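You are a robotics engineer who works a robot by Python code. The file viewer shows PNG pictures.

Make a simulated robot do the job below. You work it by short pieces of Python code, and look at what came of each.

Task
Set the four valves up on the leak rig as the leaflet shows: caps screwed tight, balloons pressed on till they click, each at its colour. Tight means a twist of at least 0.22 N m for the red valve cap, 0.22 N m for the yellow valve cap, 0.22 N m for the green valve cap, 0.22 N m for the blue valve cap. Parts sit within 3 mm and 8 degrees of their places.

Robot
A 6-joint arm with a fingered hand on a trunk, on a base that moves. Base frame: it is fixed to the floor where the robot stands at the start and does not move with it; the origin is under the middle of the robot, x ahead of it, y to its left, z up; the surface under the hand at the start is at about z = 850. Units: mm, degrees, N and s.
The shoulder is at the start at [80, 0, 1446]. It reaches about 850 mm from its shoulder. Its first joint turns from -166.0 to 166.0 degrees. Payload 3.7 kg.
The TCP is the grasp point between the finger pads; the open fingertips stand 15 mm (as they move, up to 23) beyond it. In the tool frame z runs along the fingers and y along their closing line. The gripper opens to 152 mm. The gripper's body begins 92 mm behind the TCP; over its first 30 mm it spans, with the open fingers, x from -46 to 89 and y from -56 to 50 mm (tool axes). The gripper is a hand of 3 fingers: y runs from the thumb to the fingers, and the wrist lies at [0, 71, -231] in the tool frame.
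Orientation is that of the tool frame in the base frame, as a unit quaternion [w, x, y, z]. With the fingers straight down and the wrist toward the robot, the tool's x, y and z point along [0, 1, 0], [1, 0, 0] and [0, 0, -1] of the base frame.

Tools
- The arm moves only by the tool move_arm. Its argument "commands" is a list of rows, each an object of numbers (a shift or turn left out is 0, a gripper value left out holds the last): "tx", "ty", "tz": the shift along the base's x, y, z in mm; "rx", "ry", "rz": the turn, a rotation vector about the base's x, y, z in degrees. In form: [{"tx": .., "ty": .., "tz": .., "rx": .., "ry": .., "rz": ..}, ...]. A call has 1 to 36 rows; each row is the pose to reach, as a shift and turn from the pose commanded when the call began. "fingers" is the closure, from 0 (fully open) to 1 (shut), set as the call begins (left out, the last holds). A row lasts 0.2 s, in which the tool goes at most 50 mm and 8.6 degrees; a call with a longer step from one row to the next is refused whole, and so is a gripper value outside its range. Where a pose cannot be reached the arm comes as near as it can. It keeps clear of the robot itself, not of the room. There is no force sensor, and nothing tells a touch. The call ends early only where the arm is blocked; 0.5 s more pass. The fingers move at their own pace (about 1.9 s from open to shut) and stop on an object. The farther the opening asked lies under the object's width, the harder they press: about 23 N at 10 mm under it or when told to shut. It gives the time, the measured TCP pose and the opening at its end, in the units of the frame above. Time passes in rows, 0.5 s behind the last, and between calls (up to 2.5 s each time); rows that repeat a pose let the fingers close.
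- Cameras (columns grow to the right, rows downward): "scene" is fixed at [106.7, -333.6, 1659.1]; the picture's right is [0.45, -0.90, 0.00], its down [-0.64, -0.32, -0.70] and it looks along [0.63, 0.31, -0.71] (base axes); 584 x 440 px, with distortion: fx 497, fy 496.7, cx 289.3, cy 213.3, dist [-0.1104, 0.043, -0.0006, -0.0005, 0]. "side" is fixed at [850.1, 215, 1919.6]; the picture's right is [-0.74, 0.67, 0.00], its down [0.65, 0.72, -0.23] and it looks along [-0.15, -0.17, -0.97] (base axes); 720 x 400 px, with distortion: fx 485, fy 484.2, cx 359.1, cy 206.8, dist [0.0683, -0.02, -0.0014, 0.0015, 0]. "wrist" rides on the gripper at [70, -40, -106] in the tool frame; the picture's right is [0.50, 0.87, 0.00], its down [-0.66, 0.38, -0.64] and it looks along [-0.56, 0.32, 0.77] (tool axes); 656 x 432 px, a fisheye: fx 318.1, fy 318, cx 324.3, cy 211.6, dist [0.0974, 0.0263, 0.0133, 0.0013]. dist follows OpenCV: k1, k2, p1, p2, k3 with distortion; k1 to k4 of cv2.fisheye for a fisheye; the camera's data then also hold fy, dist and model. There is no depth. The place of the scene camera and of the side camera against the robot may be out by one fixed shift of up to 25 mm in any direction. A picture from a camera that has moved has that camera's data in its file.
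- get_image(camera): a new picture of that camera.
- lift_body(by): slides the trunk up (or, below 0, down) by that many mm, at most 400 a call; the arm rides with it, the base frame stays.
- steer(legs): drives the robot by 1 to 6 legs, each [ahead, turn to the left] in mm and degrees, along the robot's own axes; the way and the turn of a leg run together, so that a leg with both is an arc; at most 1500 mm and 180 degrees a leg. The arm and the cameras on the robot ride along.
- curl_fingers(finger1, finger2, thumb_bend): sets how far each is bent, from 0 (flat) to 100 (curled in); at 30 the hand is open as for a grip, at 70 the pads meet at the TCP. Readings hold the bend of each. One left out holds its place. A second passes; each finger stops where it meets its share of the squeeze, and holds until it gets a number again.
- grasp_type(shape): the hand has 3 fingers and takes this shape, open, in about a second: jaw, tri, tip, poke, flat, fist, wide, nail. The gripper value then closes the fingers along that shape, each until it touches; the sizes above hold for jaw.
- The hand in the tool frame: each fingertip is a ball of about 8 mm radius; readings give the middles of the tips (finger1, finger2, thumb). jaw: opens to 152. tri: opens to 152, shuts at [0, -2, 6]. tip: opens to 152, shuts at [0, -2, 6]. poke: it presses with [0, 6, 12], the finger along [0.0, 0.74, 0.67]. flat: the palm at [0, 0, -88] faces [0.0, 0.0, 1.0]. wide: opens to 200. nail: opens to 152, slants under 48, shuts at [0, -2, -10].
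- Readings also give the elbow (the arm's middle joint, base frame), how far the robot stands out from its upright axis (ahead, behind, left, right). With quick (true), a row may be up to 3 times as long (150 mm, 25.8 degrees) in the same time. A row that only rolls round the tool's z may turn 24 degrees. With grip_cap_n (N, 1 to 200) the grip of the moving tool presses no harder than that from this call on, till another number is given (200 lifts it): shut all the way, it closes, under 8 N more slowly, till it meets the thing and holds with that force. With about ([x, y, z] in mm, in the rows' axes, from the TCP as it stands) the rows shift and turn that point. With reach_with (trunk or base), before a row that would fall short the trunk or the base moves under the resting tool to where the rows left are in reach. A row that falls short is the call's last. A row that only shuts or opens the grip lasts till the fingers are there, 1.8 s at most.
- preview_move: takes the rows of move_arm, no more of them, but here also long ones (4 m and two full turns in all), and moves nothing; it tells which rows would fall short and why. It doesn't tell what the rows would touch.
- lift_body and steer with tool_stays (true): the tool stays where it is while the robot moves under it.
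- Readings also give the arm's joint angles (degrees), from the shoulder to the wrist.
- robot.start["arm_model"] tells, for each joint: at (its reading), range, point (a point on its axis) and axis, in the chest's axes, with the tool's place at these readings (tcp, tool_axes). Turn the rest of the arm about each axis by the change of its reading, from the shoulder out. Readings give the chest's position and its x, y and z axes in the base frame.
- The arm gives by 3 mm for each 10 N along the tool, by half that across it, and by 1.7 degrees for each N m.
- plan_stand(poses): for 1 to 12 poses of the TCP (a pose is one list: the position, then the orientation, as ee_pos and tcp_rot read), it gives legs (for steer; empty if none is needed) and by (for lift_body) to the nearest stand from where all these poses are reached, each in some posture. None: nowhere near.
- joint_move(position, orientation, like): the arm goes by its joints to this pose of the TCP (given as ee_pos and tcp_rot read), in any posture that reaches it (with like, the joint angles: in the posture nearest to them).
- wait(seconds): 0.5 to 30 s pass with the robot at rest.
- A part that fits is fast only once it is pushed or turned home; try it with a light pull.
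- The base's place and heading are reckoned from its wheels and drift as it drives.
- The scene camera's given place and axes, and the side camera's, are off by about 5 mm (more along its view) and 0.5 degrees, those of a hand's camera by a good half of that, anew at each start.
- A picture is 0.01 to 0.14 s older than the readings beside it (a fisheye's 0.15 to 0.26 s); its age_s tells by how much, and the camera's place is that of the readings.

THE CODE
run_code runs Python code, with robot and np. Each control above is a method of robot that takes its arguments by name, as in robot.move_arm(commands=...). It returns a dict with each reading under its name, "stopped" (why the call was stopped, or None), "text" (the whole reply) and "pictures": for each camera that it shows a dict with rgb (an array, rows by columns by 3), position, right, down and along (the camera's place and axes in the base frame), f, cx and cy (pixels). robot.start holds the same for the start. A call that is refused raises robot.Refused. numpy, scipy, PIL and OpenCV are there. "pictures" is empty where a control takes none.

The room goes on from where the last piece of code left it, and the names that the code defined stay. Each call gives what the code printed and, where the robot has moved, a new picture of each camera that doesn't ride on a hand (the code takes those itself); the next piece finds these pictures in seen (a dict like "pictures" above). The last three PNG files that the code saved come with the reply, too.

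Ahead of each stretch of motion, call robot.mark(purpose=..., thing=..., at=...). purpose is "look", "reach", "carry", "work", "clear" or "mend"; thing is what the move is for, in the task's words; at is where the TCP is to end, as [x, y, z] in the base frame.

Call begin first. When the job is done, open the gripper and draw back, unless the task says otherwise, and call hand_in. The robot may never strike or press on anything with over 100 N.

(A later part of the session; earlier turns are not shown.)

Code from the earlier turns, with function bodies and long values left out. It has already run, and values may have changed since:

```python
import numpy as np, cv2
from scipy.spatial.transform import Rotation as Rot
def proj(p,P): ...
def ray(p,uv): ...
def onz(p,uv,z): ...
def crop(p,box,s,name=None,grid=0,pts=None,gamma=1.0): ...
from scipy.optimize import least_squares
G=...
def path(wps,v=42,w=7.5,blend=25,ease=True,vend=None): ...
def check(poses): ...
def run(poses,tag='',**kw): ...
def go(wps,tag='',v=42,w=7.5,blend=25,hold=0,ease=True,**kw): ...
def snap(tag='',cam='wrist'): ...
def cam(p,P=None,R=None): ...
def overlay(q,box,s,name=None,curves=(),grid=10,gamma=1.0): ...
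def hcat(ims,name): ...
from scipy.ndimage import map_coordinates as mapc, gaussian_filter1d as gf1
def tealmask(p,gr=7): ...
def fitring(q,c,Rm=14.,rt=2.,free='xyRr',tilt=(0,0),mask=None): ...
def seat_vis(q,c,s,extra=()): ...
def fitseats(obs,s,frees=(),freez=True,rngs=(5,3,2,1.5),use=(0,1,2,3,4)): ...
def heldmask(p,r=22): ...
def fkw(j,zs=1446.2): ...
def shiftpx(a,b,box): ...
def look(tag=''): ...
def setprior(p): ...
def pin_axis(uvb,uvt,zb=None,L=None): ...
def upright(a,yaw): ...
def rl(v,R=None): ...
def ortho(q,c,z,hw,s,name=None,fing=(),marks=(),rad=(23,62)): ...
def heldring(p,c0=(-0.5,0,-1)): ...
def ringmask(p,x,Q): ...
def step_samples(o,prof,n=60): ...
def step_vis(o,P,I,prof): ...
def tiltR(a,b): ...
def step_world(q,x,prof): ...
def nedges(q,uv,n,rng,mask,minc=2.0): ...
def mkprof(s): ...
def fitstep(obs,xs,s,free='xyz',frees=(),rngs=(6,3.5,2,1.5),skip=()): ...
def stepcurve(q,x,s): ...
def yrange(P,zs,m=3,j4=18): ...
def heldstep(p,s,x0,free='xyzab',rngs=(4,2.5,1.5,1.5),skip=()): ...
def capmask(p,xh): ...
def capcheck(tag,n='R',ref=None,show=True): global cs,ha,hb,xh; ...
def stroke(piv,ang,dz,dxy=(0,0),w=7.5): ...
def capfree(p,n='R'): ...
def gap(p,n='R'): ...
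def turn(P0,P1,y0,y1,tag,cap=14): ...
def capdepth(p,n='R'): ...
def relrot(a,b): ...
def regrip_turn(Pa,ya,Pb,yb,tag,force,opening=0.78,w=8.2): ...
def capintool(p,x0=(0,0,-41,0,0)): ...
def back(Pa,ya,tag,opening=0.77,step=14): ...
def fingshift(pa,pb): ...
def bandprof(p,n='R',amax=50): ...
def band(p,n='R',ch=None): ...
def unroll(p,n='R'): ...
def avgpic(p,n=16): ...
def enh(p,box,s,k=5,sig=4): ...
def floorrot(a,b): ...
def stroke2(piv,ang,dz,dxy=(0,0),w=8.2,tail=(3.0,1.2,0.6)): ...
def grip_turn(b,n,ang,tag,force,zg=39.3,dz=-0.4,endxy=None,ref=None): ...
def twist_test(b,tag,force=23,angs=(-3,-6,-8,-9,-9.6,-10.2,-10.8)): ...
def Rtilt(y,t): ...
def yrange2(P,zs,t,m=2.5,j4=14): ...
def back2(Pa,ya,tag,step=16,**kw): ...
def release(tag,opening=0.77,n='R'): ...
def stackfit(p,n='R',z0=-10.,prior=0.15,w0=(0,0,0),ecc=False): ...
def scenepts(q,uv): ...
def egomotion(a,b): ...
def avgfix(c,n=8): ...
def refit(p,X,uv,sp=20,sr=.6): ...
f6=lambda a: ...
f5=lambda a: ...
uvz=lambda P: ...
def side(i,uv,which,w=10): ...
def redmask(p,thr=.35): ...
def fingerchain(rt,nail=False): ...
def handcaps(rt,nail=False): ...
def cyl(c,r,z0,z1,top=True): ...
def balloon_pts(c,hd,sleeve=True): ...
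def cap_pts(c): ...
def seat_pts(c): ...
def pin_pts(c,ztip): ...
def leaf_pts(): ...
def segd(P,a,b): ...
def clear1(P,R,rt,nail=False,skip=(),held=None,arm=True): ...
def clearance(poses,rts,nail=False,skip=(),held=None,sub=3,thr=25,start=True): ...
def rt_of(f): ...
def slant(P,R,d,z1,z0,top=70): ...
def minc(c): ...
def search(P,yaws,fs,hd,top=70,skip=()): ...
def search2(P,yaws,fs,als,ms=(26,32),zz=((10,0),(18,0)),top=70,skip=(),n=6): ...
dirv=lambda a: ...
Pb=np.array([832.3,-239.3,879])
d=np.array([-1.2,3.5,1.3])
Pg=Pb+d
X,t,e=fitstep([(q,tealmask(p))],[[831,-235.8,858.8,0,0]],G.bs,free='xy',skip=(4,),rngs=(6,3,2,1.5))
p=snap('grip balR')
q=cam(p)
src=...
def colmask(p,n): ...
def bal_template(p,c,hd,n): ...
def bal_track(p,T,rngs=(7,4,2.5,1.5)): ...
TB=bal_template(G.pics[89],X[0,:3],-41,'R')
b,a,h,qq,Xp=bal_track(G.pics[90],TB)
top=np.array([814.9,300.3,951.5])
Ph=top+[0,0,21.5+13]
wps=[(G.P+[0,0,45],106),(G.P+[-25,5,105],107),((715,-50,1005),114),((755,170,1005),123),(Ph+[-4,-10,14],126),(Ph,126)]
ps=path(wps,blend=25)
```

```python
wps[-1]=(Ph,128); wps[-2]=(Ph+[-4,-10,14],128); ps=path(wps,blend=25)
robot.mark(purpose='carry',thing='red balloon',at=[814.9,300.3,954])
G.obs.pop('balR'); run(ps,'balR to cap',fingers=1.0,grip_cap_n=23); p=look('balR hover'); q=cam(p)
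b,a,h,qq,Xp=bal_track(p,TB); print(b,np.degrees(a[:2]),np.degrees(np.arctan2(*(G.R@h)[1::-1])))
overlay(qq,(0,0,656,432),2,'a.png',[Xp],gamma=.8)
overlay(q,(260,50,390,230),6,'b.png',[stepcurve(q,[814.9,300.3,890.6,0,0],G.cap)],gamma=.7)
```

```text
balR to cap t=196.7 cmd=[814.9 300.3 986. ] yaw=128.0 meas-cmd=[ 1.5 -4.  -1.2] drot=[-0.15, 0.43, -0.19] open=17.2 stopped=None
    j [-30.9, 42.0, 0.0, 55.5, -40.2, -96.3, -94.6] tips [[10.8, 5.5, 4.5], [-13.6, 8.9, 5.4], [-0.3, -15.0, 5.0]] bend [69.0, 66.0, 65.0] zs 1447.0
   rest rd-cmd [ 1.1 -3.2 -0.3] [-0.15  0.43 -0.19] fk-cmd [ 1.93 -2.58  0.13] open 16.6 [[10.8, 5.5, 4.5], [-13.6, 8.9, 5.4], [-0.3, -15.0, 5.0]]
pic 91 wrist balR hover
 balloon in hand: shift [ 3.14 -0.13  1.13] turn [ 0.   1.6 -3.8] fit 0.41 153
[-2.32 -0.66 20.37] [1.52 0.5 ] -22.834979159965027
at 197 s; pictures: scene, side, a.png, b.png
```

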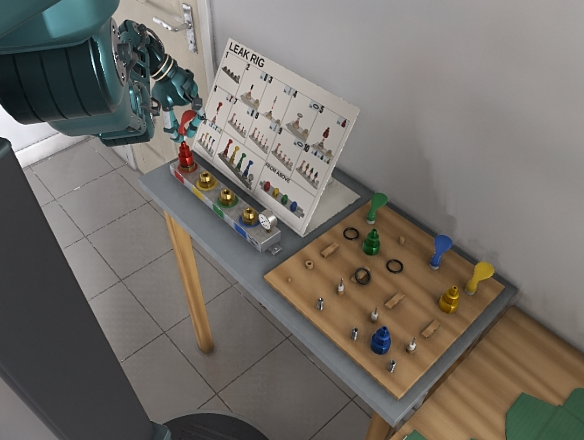

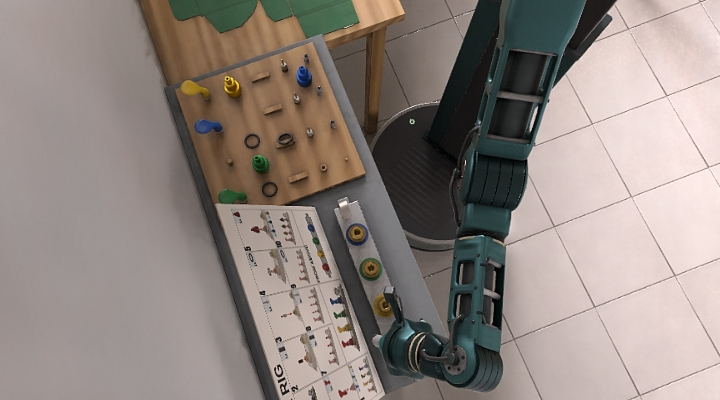

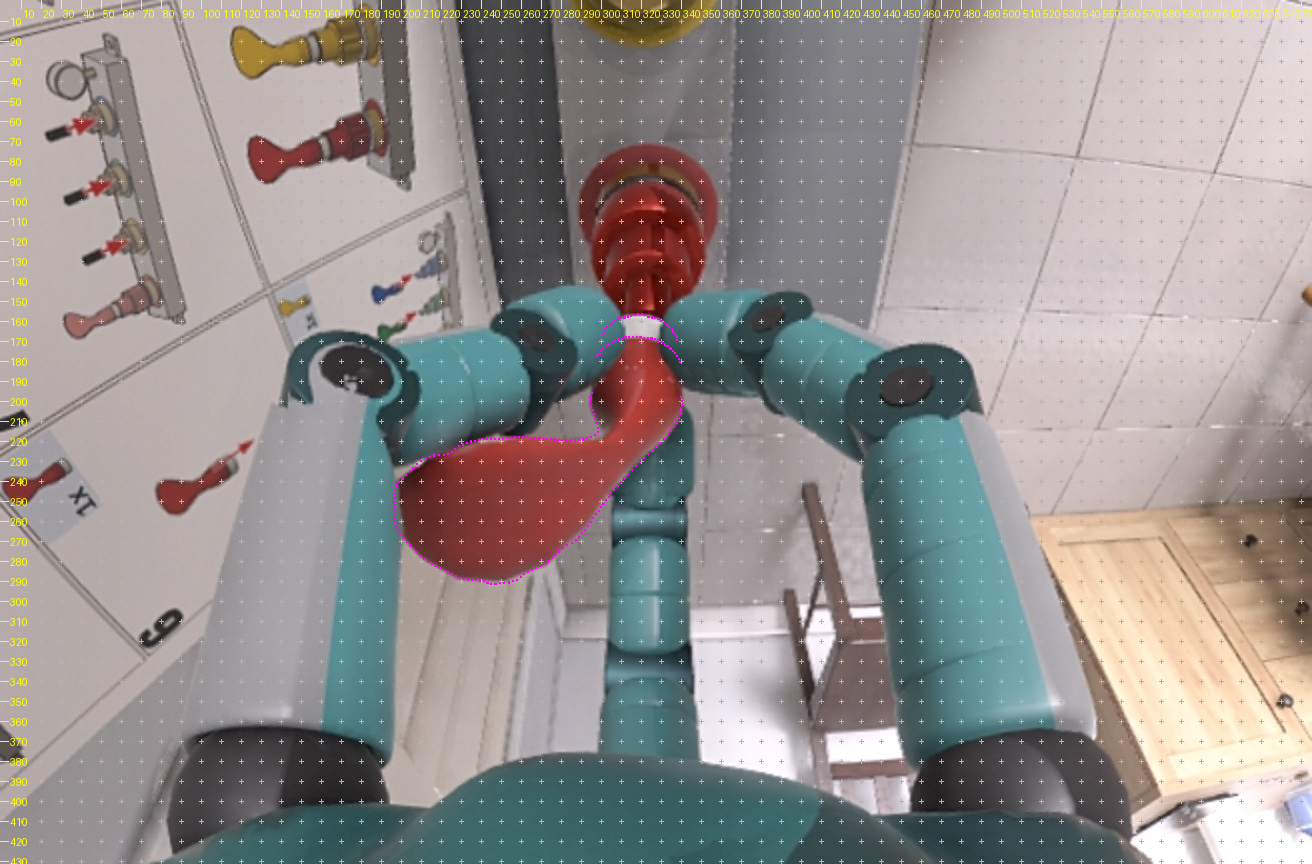

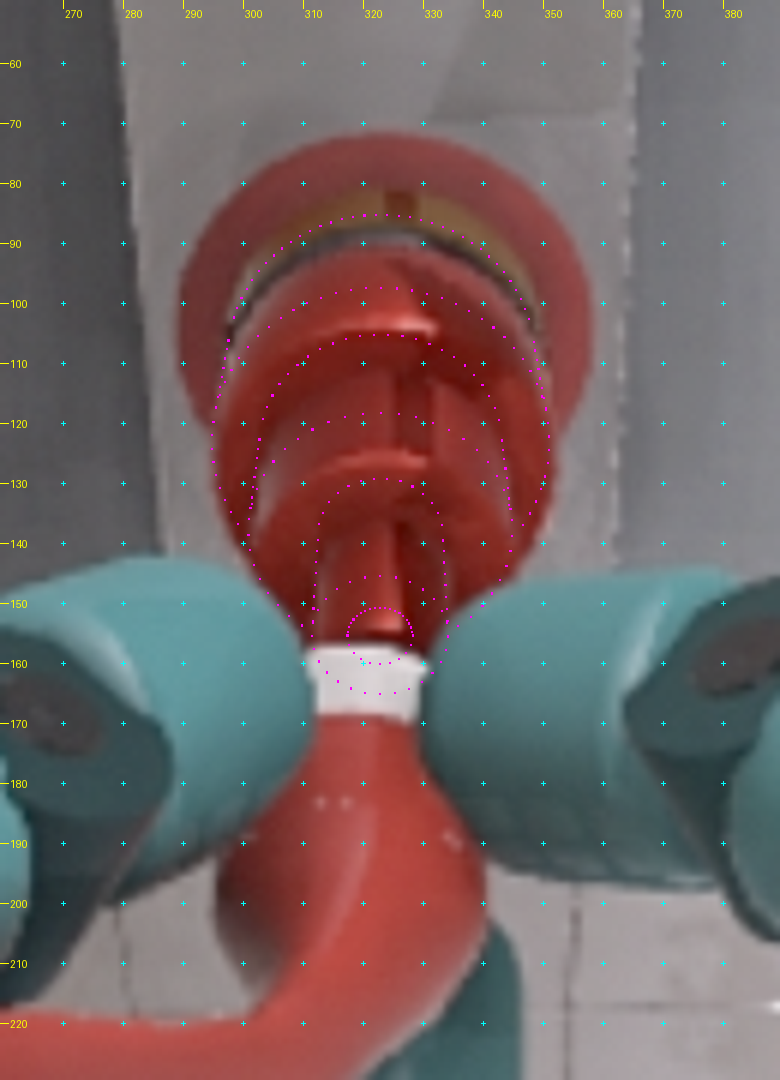

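```python
def balmask(p,Xp,qq):
    m=tealmask(p,7).astype(np.uint8); h=np.zeros_like(m); cv2.fillConvexPoly(h,cv2.convexHull(proj(qq,Xp).round().astype(np.int32)),1); return (m|cv2.dilate(h,np.ones((5,5),np.uint8)))>0
def fitstack(p,c,mask,zc=-12.3,rngs=(8,4,2,1.5),freez=True):
    """seat with its cap on; c: seat top; returns seat top"""
    q=cam(p); prof=mkprof(G.cap); rd,zd,rf,zf,rb,rh=G.ss; c=np.array(c,float); z0=c[2]
    def model(c):
        P,T,I,vis=step_world(q,np.r_[c[:2],c[2]+zc,0,0],prof); vis=vis&~np.isin(I,(9,10,11))
        d=q['position']-c; a0=np.arctan2(d[1],d[0]); Ps=[P];Ts=[T];Vs=[vis]
        for r,z,h in ((rd,zd,100),(rf,zd,55)):
            a=a0+np.radians(np.linspace(-h,h,60)); Ps.append(c+np.c_[r*np.cos(a),r*np.sin(a),0*a+z]); Ts.append(np.c_[-np.sin(a),np.cos(a),0*a]); Vs.append(np.ones(60,bool))
        return np.concatenate(Ps),np.concatenate(Ts),np.concatenate(Vs)
    for k,rng in enumerate(rngs):
        P,T,vis=model(c); uv=proj(q,P); tt=proj(q,P+.05*T)-uv; tt/=np.linalg.norm(tt,axis=1)[:,None]; nn=np.c_[tt[:,1],-tt[:,0]]
        e,ok=nedges(q,uv,nn,rng,mask); ok&=vis
        if rng>5: ok[:-120]=False; ok[-60:]=False
        o=least_squares(lambda x:np.r_[np.einsum('ni,ni->n',proj(q,model(x)[0])-e,nn)[ok],(x[2]-z0)*(.3 if freez and rng<3 else 30)],c,loss='cauchy',f_scale=.5); c=o.x
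    return c,(round(float(np.median(np.abs(o.fun))),2),int(ok.sum())),model(c)[0][vis]
def circum(t):
    t=np.array(t)[:,:2]; A=2*(t[1:]-t[0]); return np.linalg.solve(A,(t[1:]**2).sum(1)-(t[0]**2).sum())
def balcheck(p,n,T,c0=None):
    b,a,h,qq,Xp=bal_track(p,T); m=balmask(p,Xp,qq); c0=G.seat[n]+[0,0,1] if c0 is None else c0; B=p['cmdP']+p['cmdR']@b
    for fz in (False,True):
        c,e,C=fitstack(p,c0,m,freez=fz); print(' seat',np.round(c,2),e,'collar base - nozzle top',np.round(B-c-[0,0,48.6],2))
    print(' b',np.round(b,2),'tips centre',np.round(circum(p['rd']['fingertips']),2),'tilt',np.round(np.degrees((p['cmdR']@a)[:2]),1),'head',round(np.degrees(np.arctan2(*(p['cmdR']@h)[1::-1])),1))
    q=cam(p); hcat([overlay(q,(270,55,380,225),6,None,[C,Xp@T['R']@p['cmdR'].T+p['cmdP']],gamma=.7),crop(p,(270,55,380,225),6,gamma=.7)],'b.png')
    return b,a,c
b,a,c=balcheck(p,'R',TB)
```

```text
balloon in hand: shift [ 3.14 -0.13  1.13] turn [ 0.   1.6 -3.8] fit 0.41 153
 seat [815.7 303.3 904. ] (0.31, 280) collar base - nozzle top [ 1.43 -2.1  13.03]
 seat [815.54 302.8  905.71] (0.31, 278) collar base - nozzle top [ 1.6  -1.59 11.32]
 b [-2.32 -0.66 20.37] tips centre [-2.48 -0.56] tilt [-1.5 -0.5] head -22.8
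at 197 s; pictures: b.png
```

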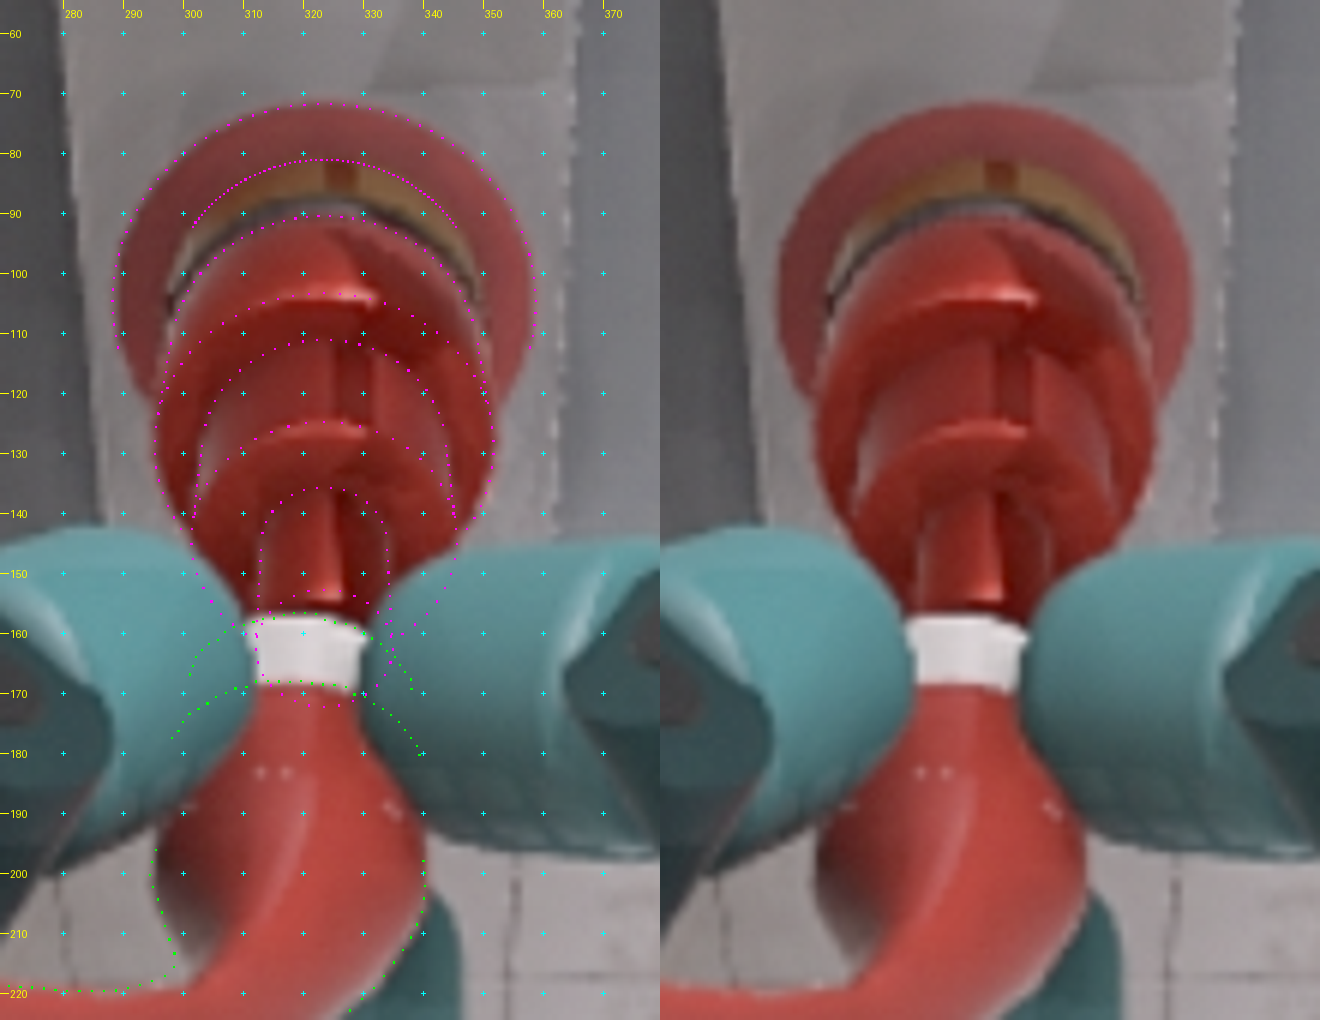

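```python
Rn=upright(a,129.5); c=np.array([815.58,302.7,905.3]); Pn=c+[0,0,48.6+2.5]-Rn@b
go([(Pn,Rn)],'balR above',v=6,w=1.5); p=look('balR above'); b,a,c=balcheck(p,'R',TB,c)
```

```text
balR above t=198.7 cmd=[812.8 301.5 976.7] yaw=129.5 meas-cmd=[ 1.3 -2.7  0. ] drot=[-0.0, 0.23, -0.45] open=16.7 stopped=None
    j [-31.4, 40.1, 0.0, 57.3, -40.4, -94.4, -94.0] tips [[10.8, 5.5, 4.5], [-13.6, 8.9, 5.4], [-0.3, -15.0, 5.0]] bend [69.0, 67.0, 65.0] zs 1447.0
   rest rd-cmd [ 1.36 -2.63  0.21] [-0.    0.23 -0.45] fk-cmd [ 1.85 -1.49  0.7 ] open 16.7 [[10.8, 5.5, 4.5], [-13.4, 7.7, 5.1], [-0.3, -15.0, 5.0]]
pic 92 wrist balR above
 balloon in hand: shift [ 2.96 -0.28  1.16] turn [ 0.2  1.2 -3.6] fit 0.36 157
 seat [814.8  301.31 905.3 ] (0.31, 265) collar base - nozzle top [0.77 1.26 2.53]
 seat [814.7  301.09 906.07] (0.3, 264) collar base - nozzle top [0.86 1.48 1.76]
 b [-2.23 -0.75 20.34] tips centre [-1.98 -0.84] tilt [0.3 0.3] head -21.1
at 199 s; pictures: scene, side, b.png
```

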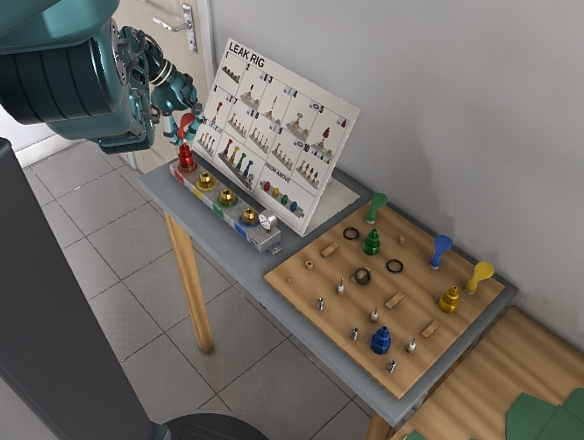

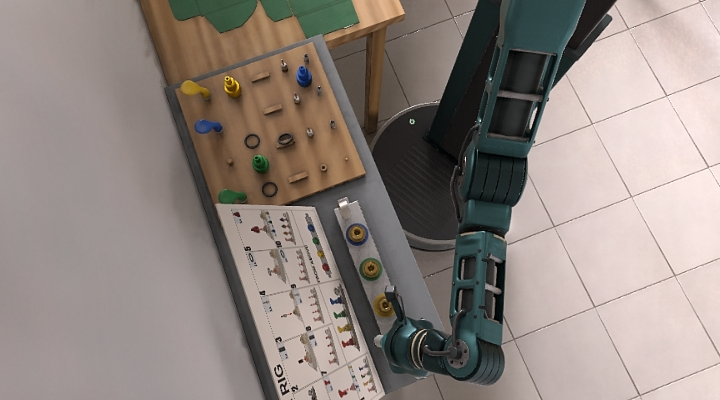

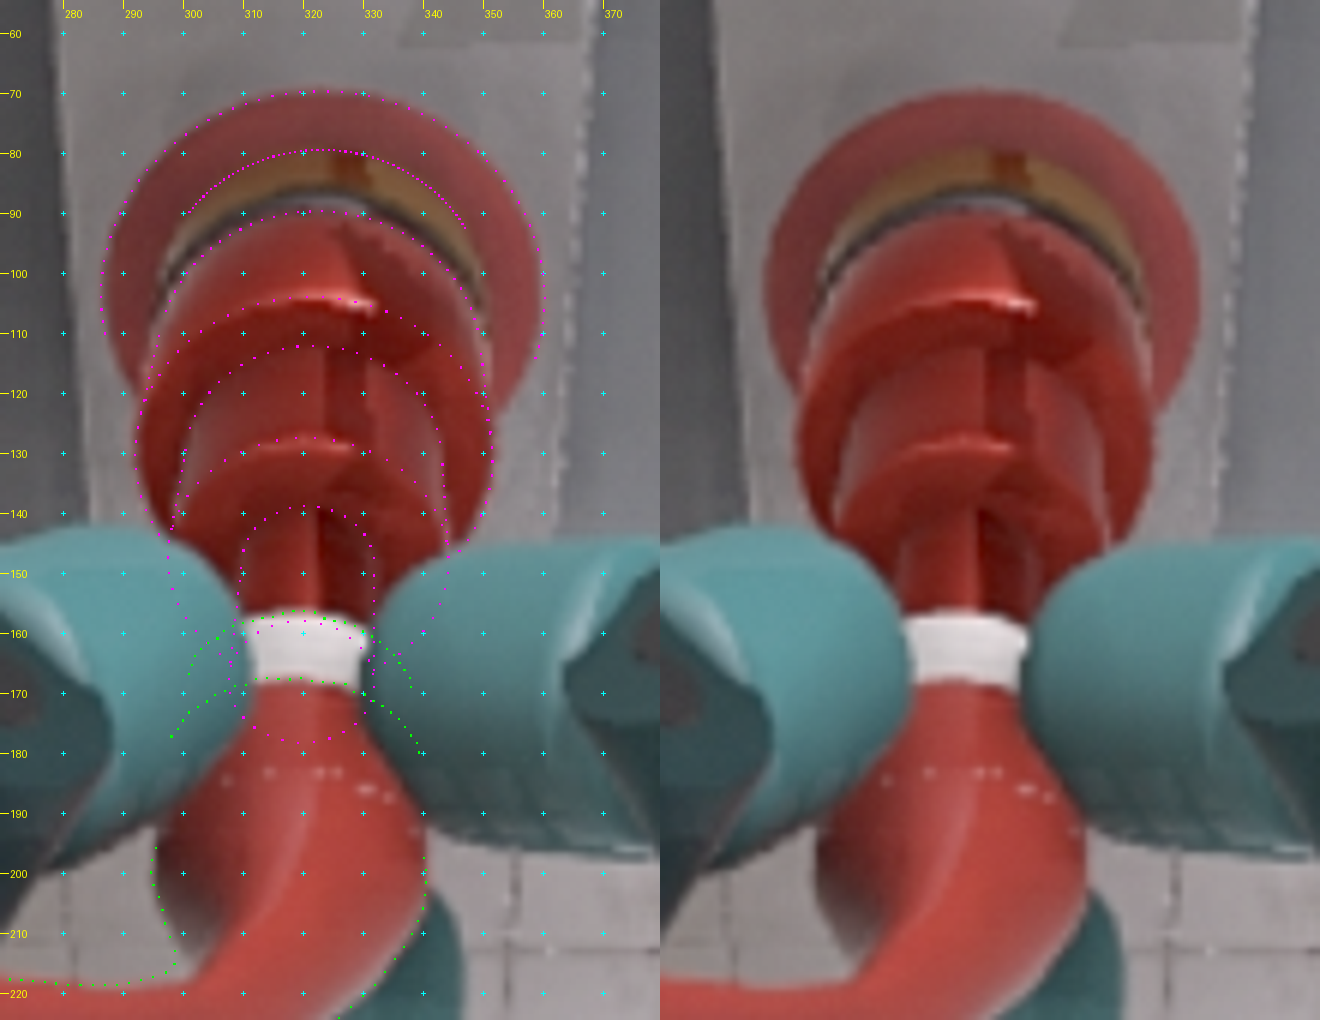

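```python
robot.mark(purpose='work',thing='red balloon',at=[812,300.2,954])
P1=G.P+[-.8,-1.3,-.6]; run([(P1,G.R),(P1+[0,0,-1.4],G.R),(P1+[0,0,-3.6],G.R),(P1+[0,0,-5.6],G.R)],'balR start'); p=look('balR start'); b,a,c=balcheck(p,'R',TB,c)
```

```text
balR start t=200.5 cmd=[812.  300.2 970.5] yaw=129.5 meas-cmd=[ 1.3 -3.1  0.6] drot=[-0.0, 0.23, -0.45] open=16.6 stopped=None
    j [-31.4, 39.6, 0.0, 56.9, -40.4, -93.8, -93.4] tips [[10.8, 5.5, 4.5], [-13.4, 7.7, 5.1], [-0.3, -15.0, 5.0]] bend [69.0, 67.0, 65.0] zs 1447.0
   rest rd-cmd [ 1.26 -3.13  0.51] [-0.    0.23 -0.45] fk-cmd [ 1.16 -1.63  0.67] open 16.6 [[10.8, 5.5, 4.5], [-13.4, 7.7, 5.1], [-0.3, -15.0, 5.0]]
pic 93 wrist balR start
 balloon in hand: shift [ 2.86 -0.32  1.19] turn [-0.2  0.5 -4.3] fit 0.36 158
 seat [815.37 301.11 906.07] (0.36, 238) collar base - nozzle top [-0.47  0.06 -4.4 ]
 seat [815.3  300.96 906.58] (0.35, 238) collar base - nozzle top [-0.41  0.22 -4.92]
 b [-2.27 -0.91 20.3 ] tips centre [-1.98 -0.84] tilt [1.1 0.2] head -21.8
at 201 s; pictures: scene, side, b.png
```

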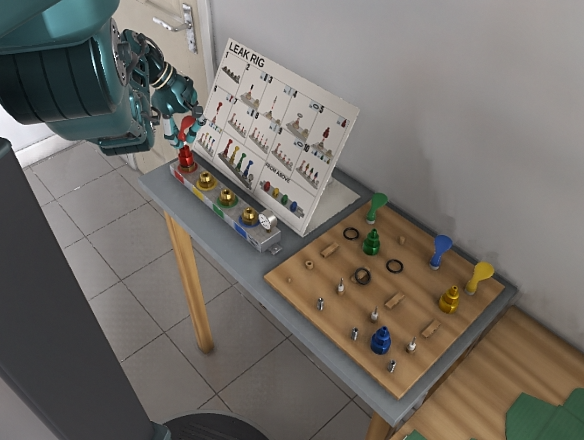

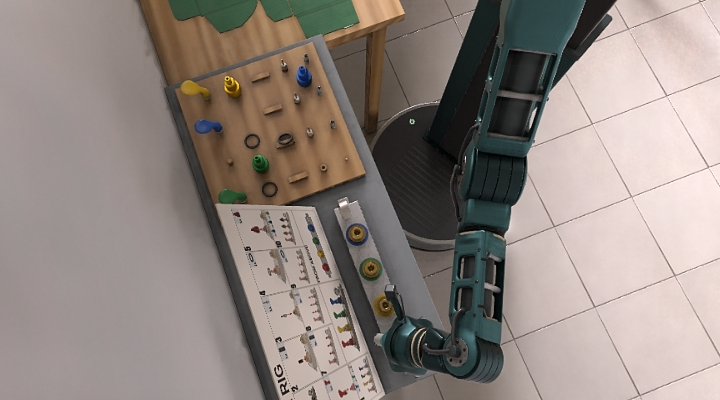

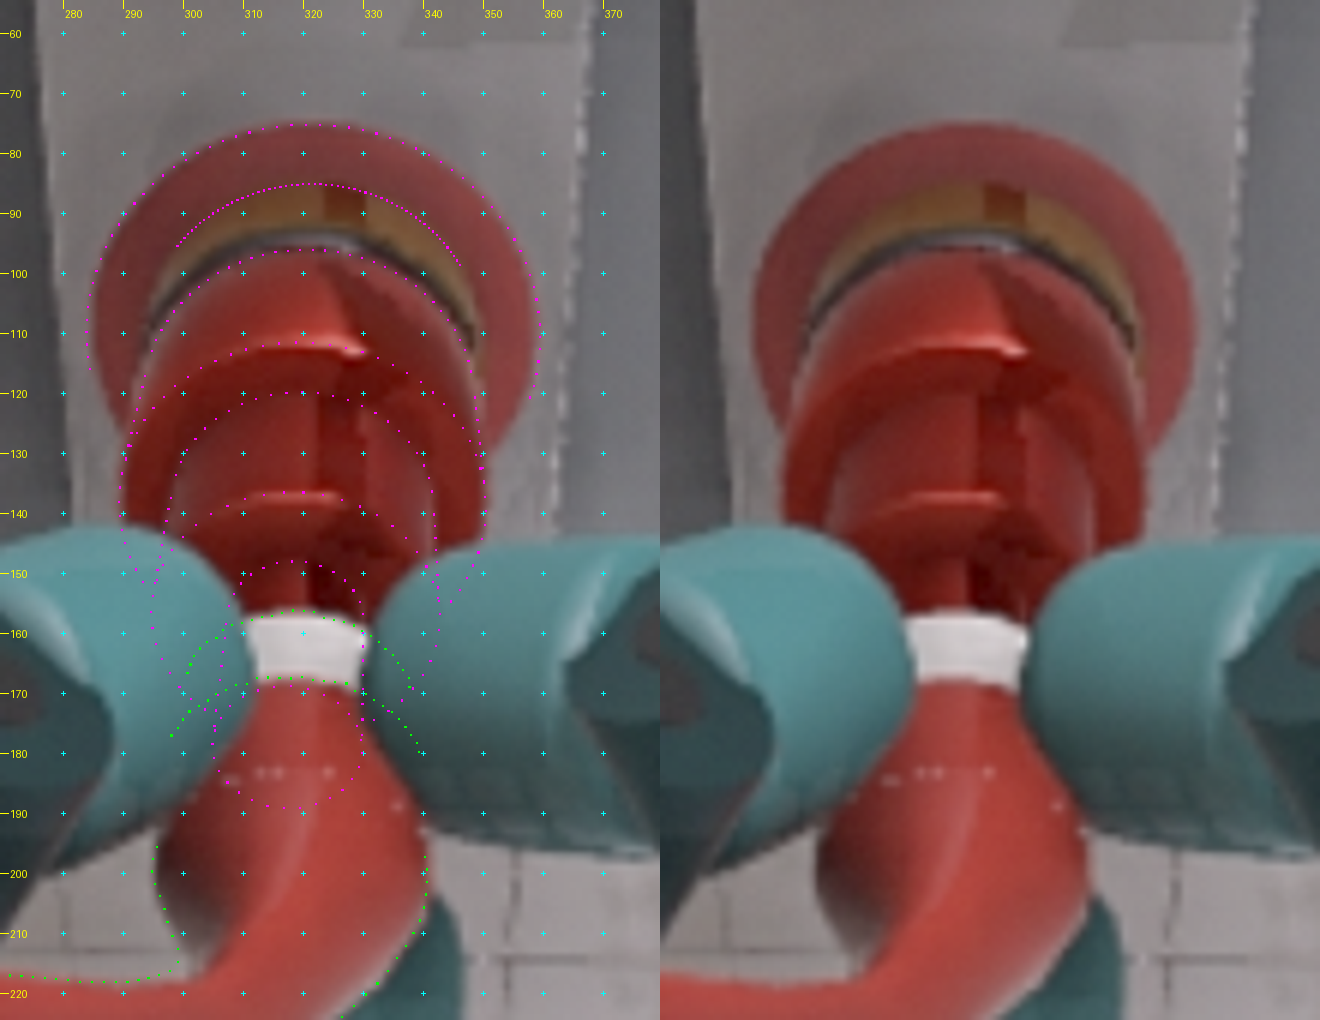

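```python
P1=G.P+[.3,0,0]; run([(P1+[0,0,-z],G.R) for z in (3.5,8,12,15,17,18.5)],'balR press'); p=look('balR press'); b,a,c=balcheck(p,'R',TB,c)
```

```text
balR press t=202.7 cmd=[812.3 300.2 952. ] yaw=129.5 meas-cmd=[ 1.8 -0.6  2.4] drot=[0.14, 0.16, -0.34] open=17.2 stopped=None
    j [-31.3, 40.3, 0.0, 51.9, -40.2, -90.5, -90.7] tips [[10.8, 5.5, 4.5], [-13.4, 7.7, 5.1], [-0.3, -15.0, 5.0]] bend [69.0, 67.0, 65.0] zs 1445.9
   rest rd-cmd [ 1.76 -0.63  2.31] [ 0.14  0.16 -0.24] fk-cmd [ 3.04 -1.05  1.77] open 17.1 [[10.8, 5.5, 4.5], [-13.4, 7.7, 5.1], [-0.3, -15.0, 5.0]]
pic 94 wrist balR press
 balloon in hand: shift [ 2.92 -0.2   2.  ] turn [ 0.5  2.3 -4.4] fit 0.35 154
 seat [814.29 299.64 906.58] (0.38, 193) collar base - nozzle top [  0.37   1.65 -22.61]
 seat [814.69 300.63 903.5 ] (0.29, 197) collar base - nozzle top [ -0.03   0.66 -19.53]
 b [-1.95 -0.48 19.48] tips centre [-1.98 -0.84] tilt [-0.9  0.2] head -21.9
at 203 s; pictures: scene, side, b.png
```

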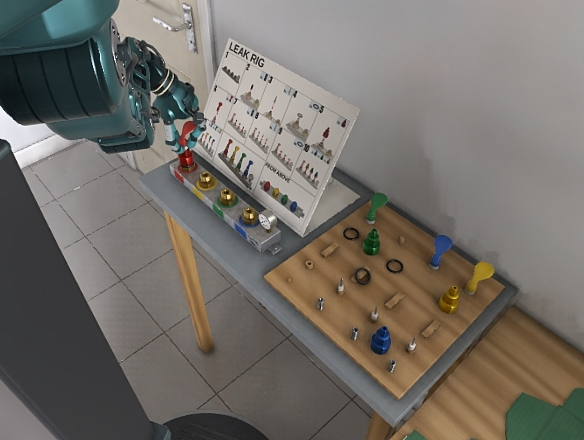

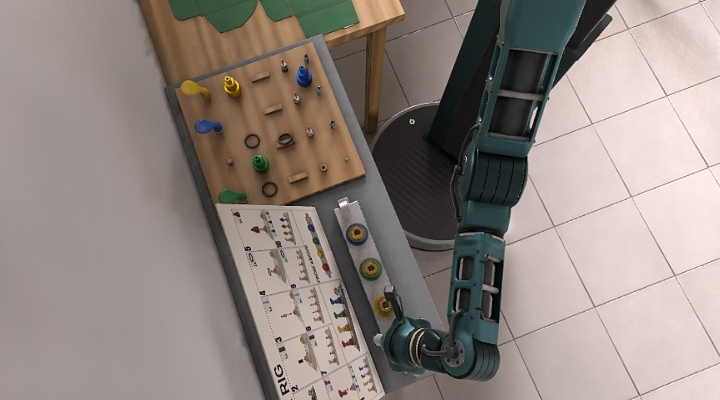

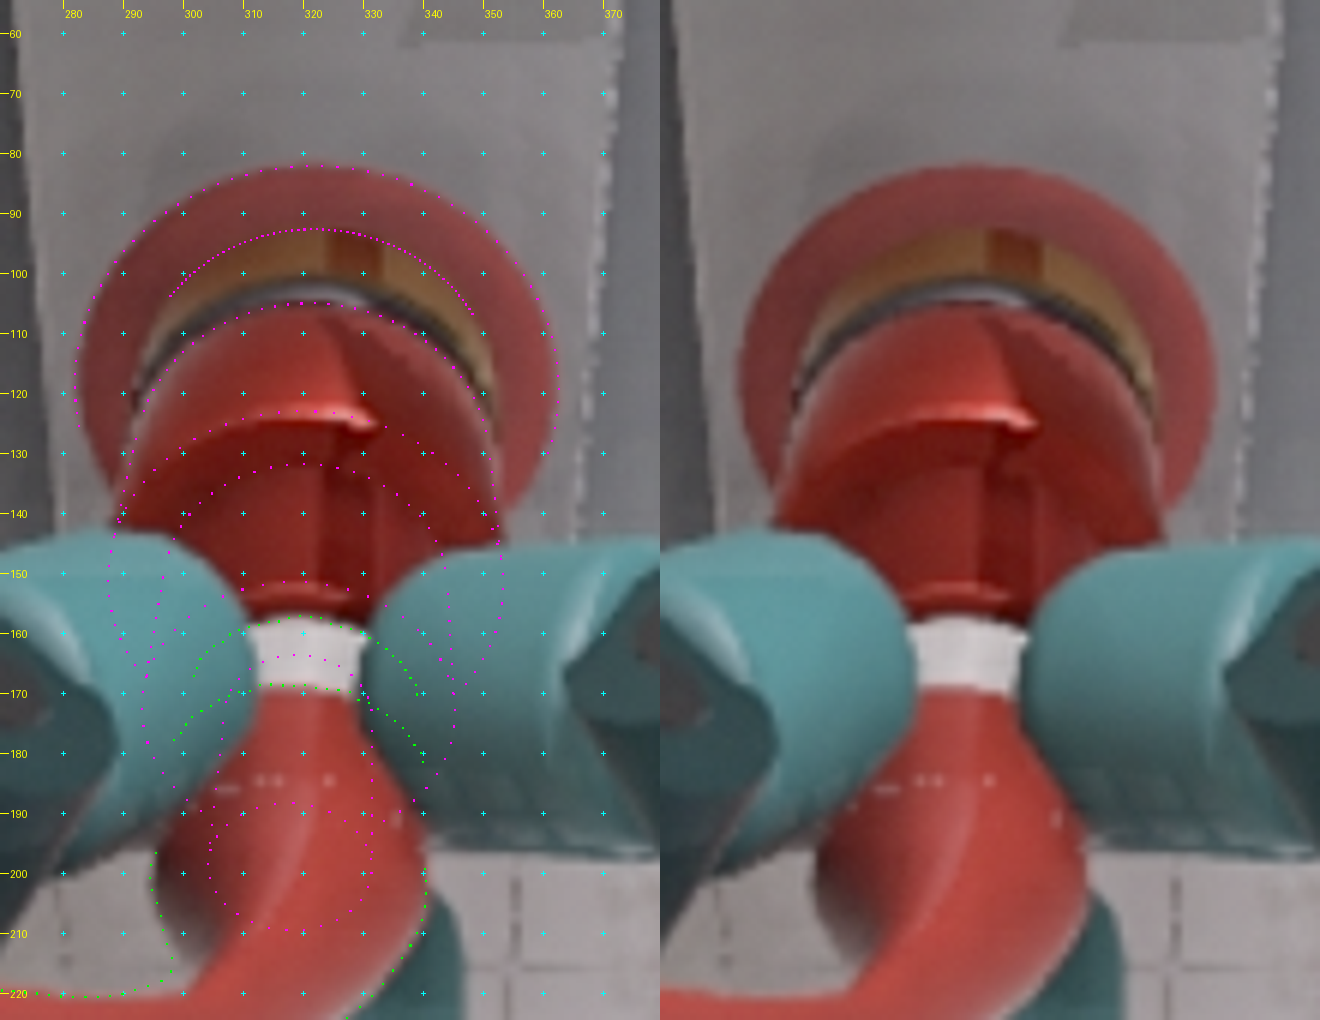

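```python
P1=G.P.copy(); run([(P1+[0,0,z],G.R) for z in (-2,-3.5,-3.5,0,3.5,5.5,6.5)],'balR click+pull'); p=look('balR pull'); b,a,c=balcheck(p,'R',TB,c+[0,0,4])
hcat([crop(G.pics[i],(290,130,350,180),10,gamma=.7,grid=10) for i in (94,p['id'])],'a.png')
```

```text
balR click+pull t=205.3 cmd=[812.3 300.2 958.5] yaw=129.5 meas-cmd=[ 2.5 -1.5  1.7] drot=[0.14, 0.16, -0.34] open=16.9 stopped=None
    j [-31.3, 40.3, 0.0, 53.2, -40.3, -91.5, -91.5] tips [[9.5, 6.5, 5.9], [-13.4, 7.7, 5.1], [-0.3, -15.0, 5.0]] bend [68.0, 67.0, 65.0] zs 1446.5
   rest rd-cmd [ 2.36 -1.63  1.31] [ 0.14  0.16 -0.34] fk-cmd [ 2.41 -1.48  0.46] open 16.5 [[9.5, 6.5, 5.9], [-13.4, 7.7, 5.1], [-0.3, -15.0, 5.0]]
pic 95 wrist balR pull
 balloon in hand: shift [ 2.56 -0.15  1.2 ] turn [ 0.  -0.4 -4.3] fit 0.35 161
 seat [814.03 299.63 907.5 ] (0.36, 217) collar base - nozzle top [  1.01   1.71 -17.83]
 seat [814.19 299.94 906.48] (0.36, 215) collar base - nozzle top [  0.85   1.4  -16.82]
 b [-2.25 -0.68 20.3 ] tips centre [-2.38 -1.07] tilt [1.8 0.7] head -21.8
at 206 s; pictures: scene, side, b.png, a.png
```

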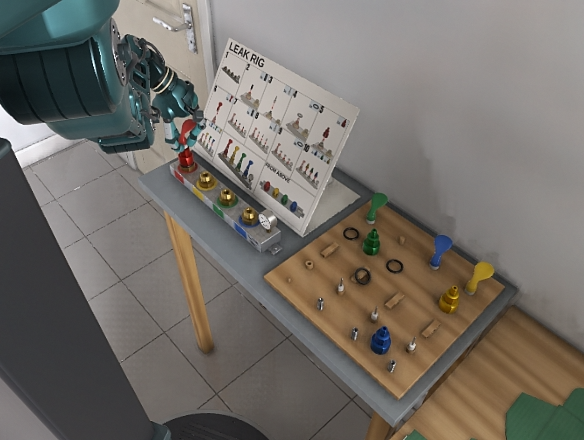

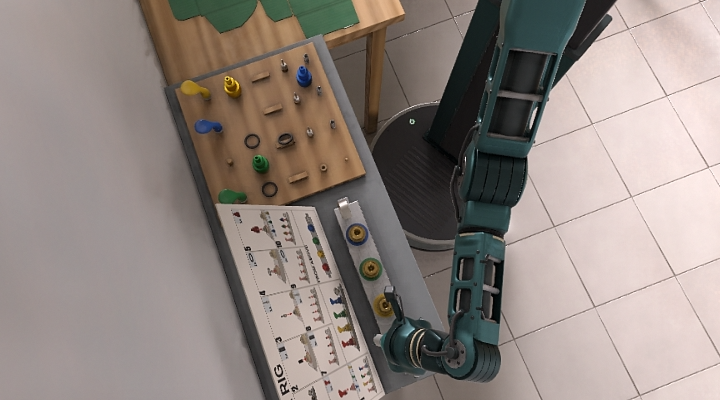

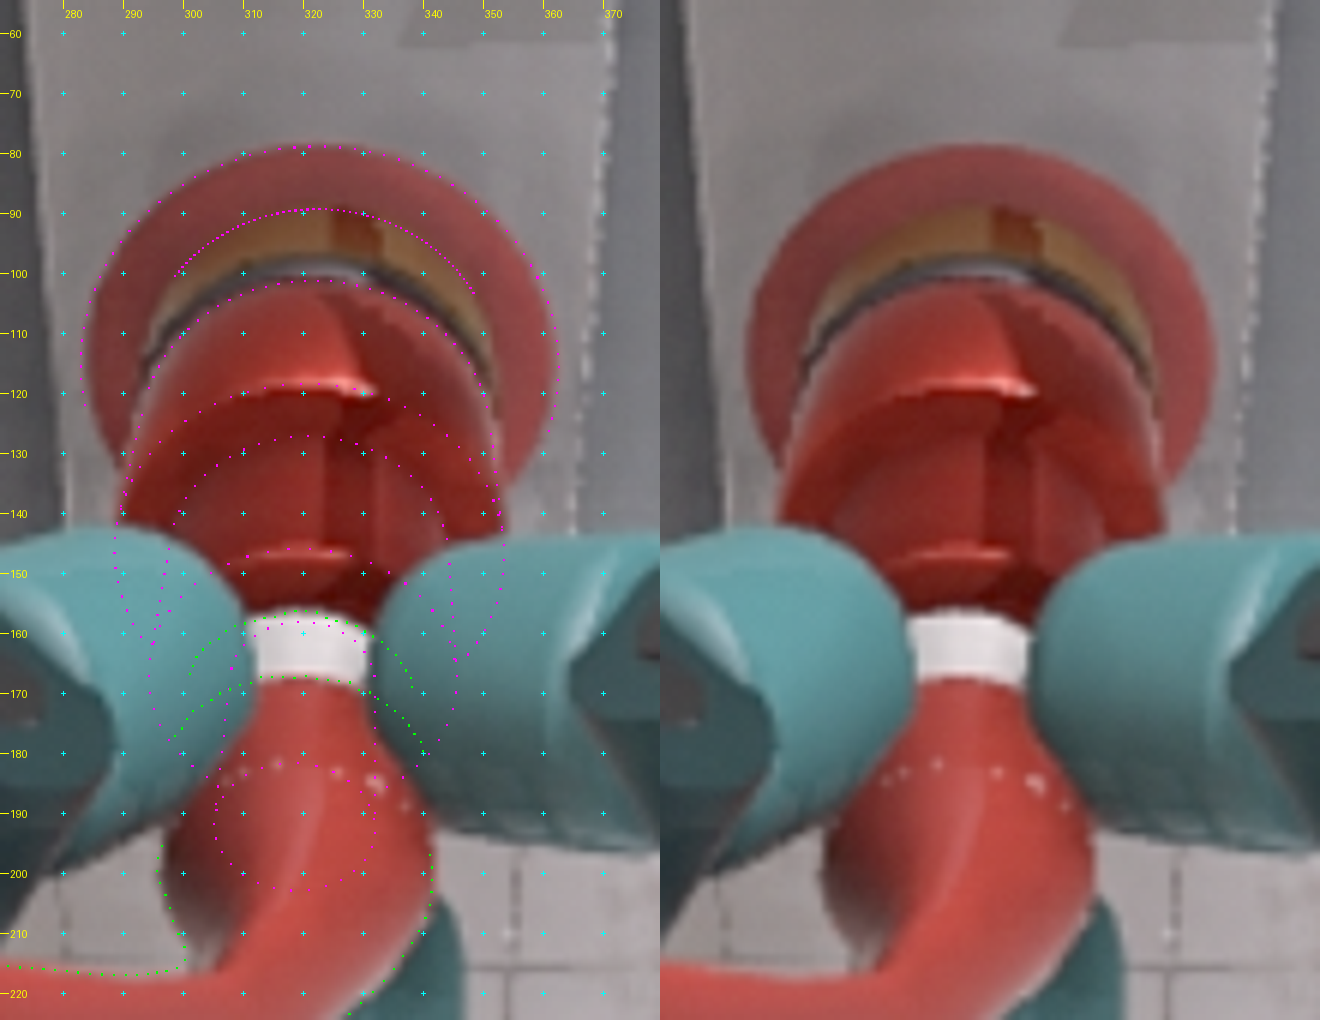

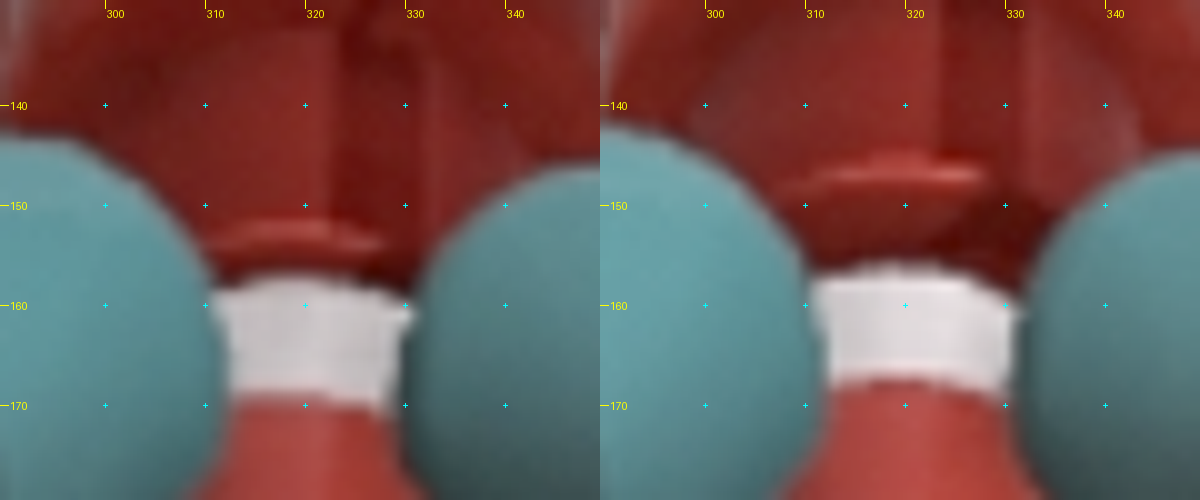

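```python
robot.mark(purpose='mend',thing='red balloon',at=[812.2,300.2,976.5])
P1=G.P.copy(); run([(P1+[0,0,z],G.R) for z in (4,11,16,18)],'balR clear'); p=look('balR clear'); b,a,c=balcheck(p,'R',TB,c)
```

```text
balR clear t=207.1 cmd=[812.3 300.2 976.5] yaw=129.5 meas-cmd=[ 1.5 -1.   0.9] drot=[0.14, 0.16, -0.34] open=16.5 stopped=None
    j [-31.4, 39.9, 0.0, 57.8, -40.4, -94.7, -94.2] tips [[9.5, 6.5, 5.9], [-13.4, 7.7, 5.1], [-0.3, -15.0, 5.0]] bend [68.0, 67.0, 65.0] zs 1446.5
   rest rd-cmd [ 1.56 -1.03  0.91] [ 0.14  0.16 -0.34] fk-cmd [ 1.75 -0.61  0.91] open 16.5 [[9.5, 6.5, 5.9], [-13.4, 7.7, 5.1], [-0.3, -15.0, 5.0]]
pic 96 wrist balR clear
 balloon in hand: shift [ 2.54 -0.19  1.3 ] turn [-0.  -0.5 -4.5] fit 0.34 163
 seat [814.91 299.94 906.48] (0.36, 260) collar base - nozzle top [0.15 1.35 1.28]
 seat [815.12 300.39 904.9 ] (0.3, 259) collar base - nozzle top [-0.06  0.9   2.86]
 b [-2.24 -0.74 20.2 ] tips centre [-2.38 -1.07] tilt [1.9 0.7] head -22.1
at 208 s; pictures: scene, side, b.png
```

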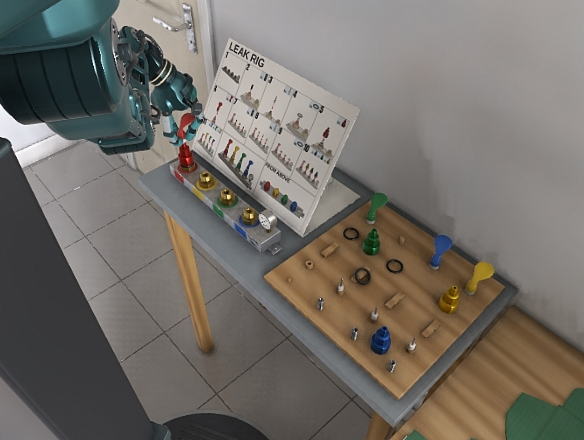

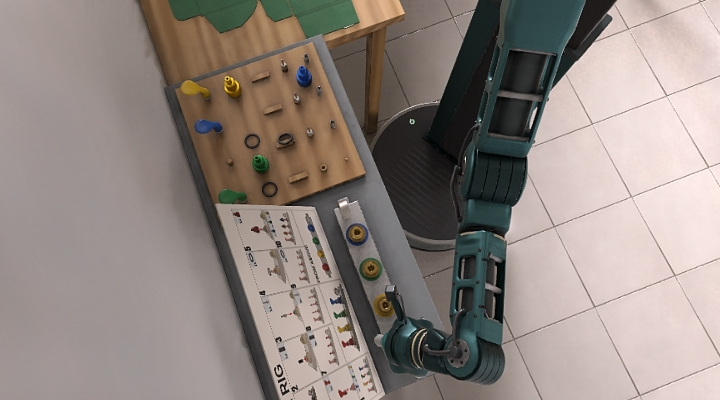

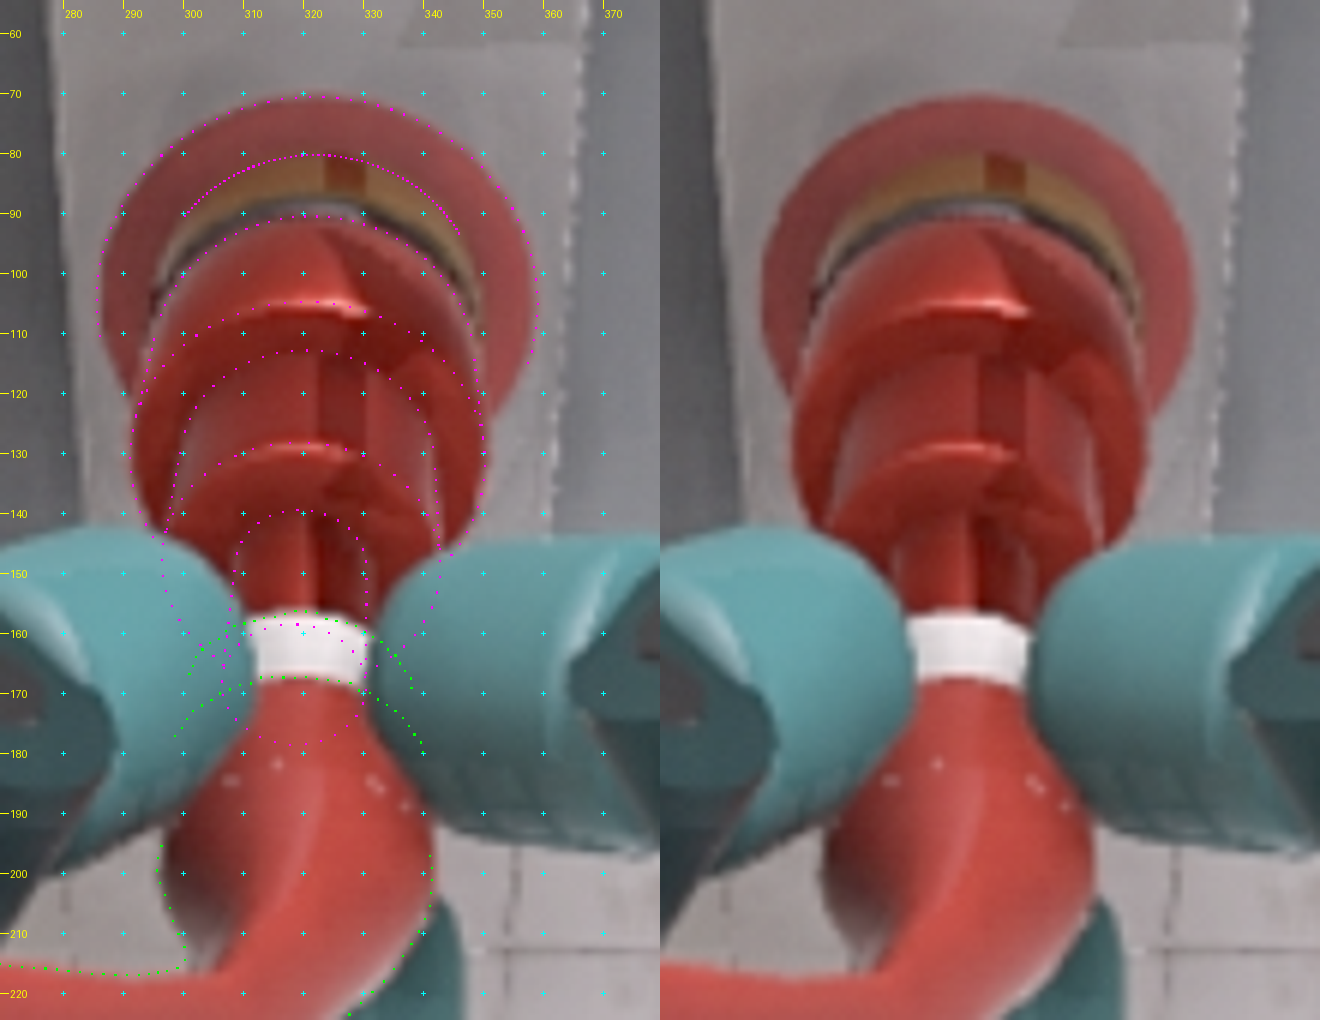

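```python
robot.mark(purpose='work',thing='red balloon',at=[812.5,299.8,946])
B=G.P+G.R@b; Rh=upright(a,129.5); Rn=(Rot.from_rotvec(.5*Rot.from_matrix(Rh@G.R.T).as_rotvec())*Rot.from_matrix(G.R)).as_matrix()
P1=B+[0,-.6,0]-Rn@b; print(P1-G.P)
run([(np.r_[P1[:2],z],Rn) for z in (975.5,973.5,970,965,960,956,952.5,949,946.5,946)],'balR press2'); p=look('balR press2'); b,a,c=balcheck(p,'R',TB,np.array([814.7,300.5,899.5]))
hcat([crop(G.pics[i],(290,130,350,180),10,gamma=.7,grid=10) for i in (94,p['id'])],'a.png')
```

```text
[ 0.34 -0.47  0.05]
balR press2 t=210.1 cmd=[812.7 299.8 946. ] yaw=129.5 meas-cmd=[ 1.6 -0.7  7. ] drot=[0.2, -0.3, 0.27] open=17.8 stopped=None
    j [-31.2, 41.2, 0.0, 49.9, -40.1, -89.7, -90.8] tips [[10.2, 6.3, 4.2], [-13.4, 7.7, 5.1], [0.3, -15.5, 3.4]] bend [69.0, 67.0, 65.0] zs 1447.4
   rest rd-cmd [ 1.62 -0.65  7.1 ] [ 0.2  -0.3   0.27] fk-cmd [3.65 0.04 7.4 ] open 17.7 [[10.2, 6.3, 4.2], [-13.4, 7.7, 5.1], [0.3, -15.5, 3.4]]
pic 97 wrist balR press2
 balloon in hand: shift [ 2.88 -0.2   3.04] turn [ 0.6  1.5 -4.9] fit 0.39 151
 seat [814.27 299.83 899.5 ] (0.39, 198) collar base - nozzle top [  0.56   0.96 -20.53]
 seat [814.31 299.91 899.23] (0.39, 197) collar base - nozzle top [  0.52   0.88 -20.27]
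 b [-2.14 -0.51 18.46] tips centre [-2.09 -1.27] tilt [-1.1  0.3] head -22.4
at 211 s; pictures: scene, side, b.png, a.png
```

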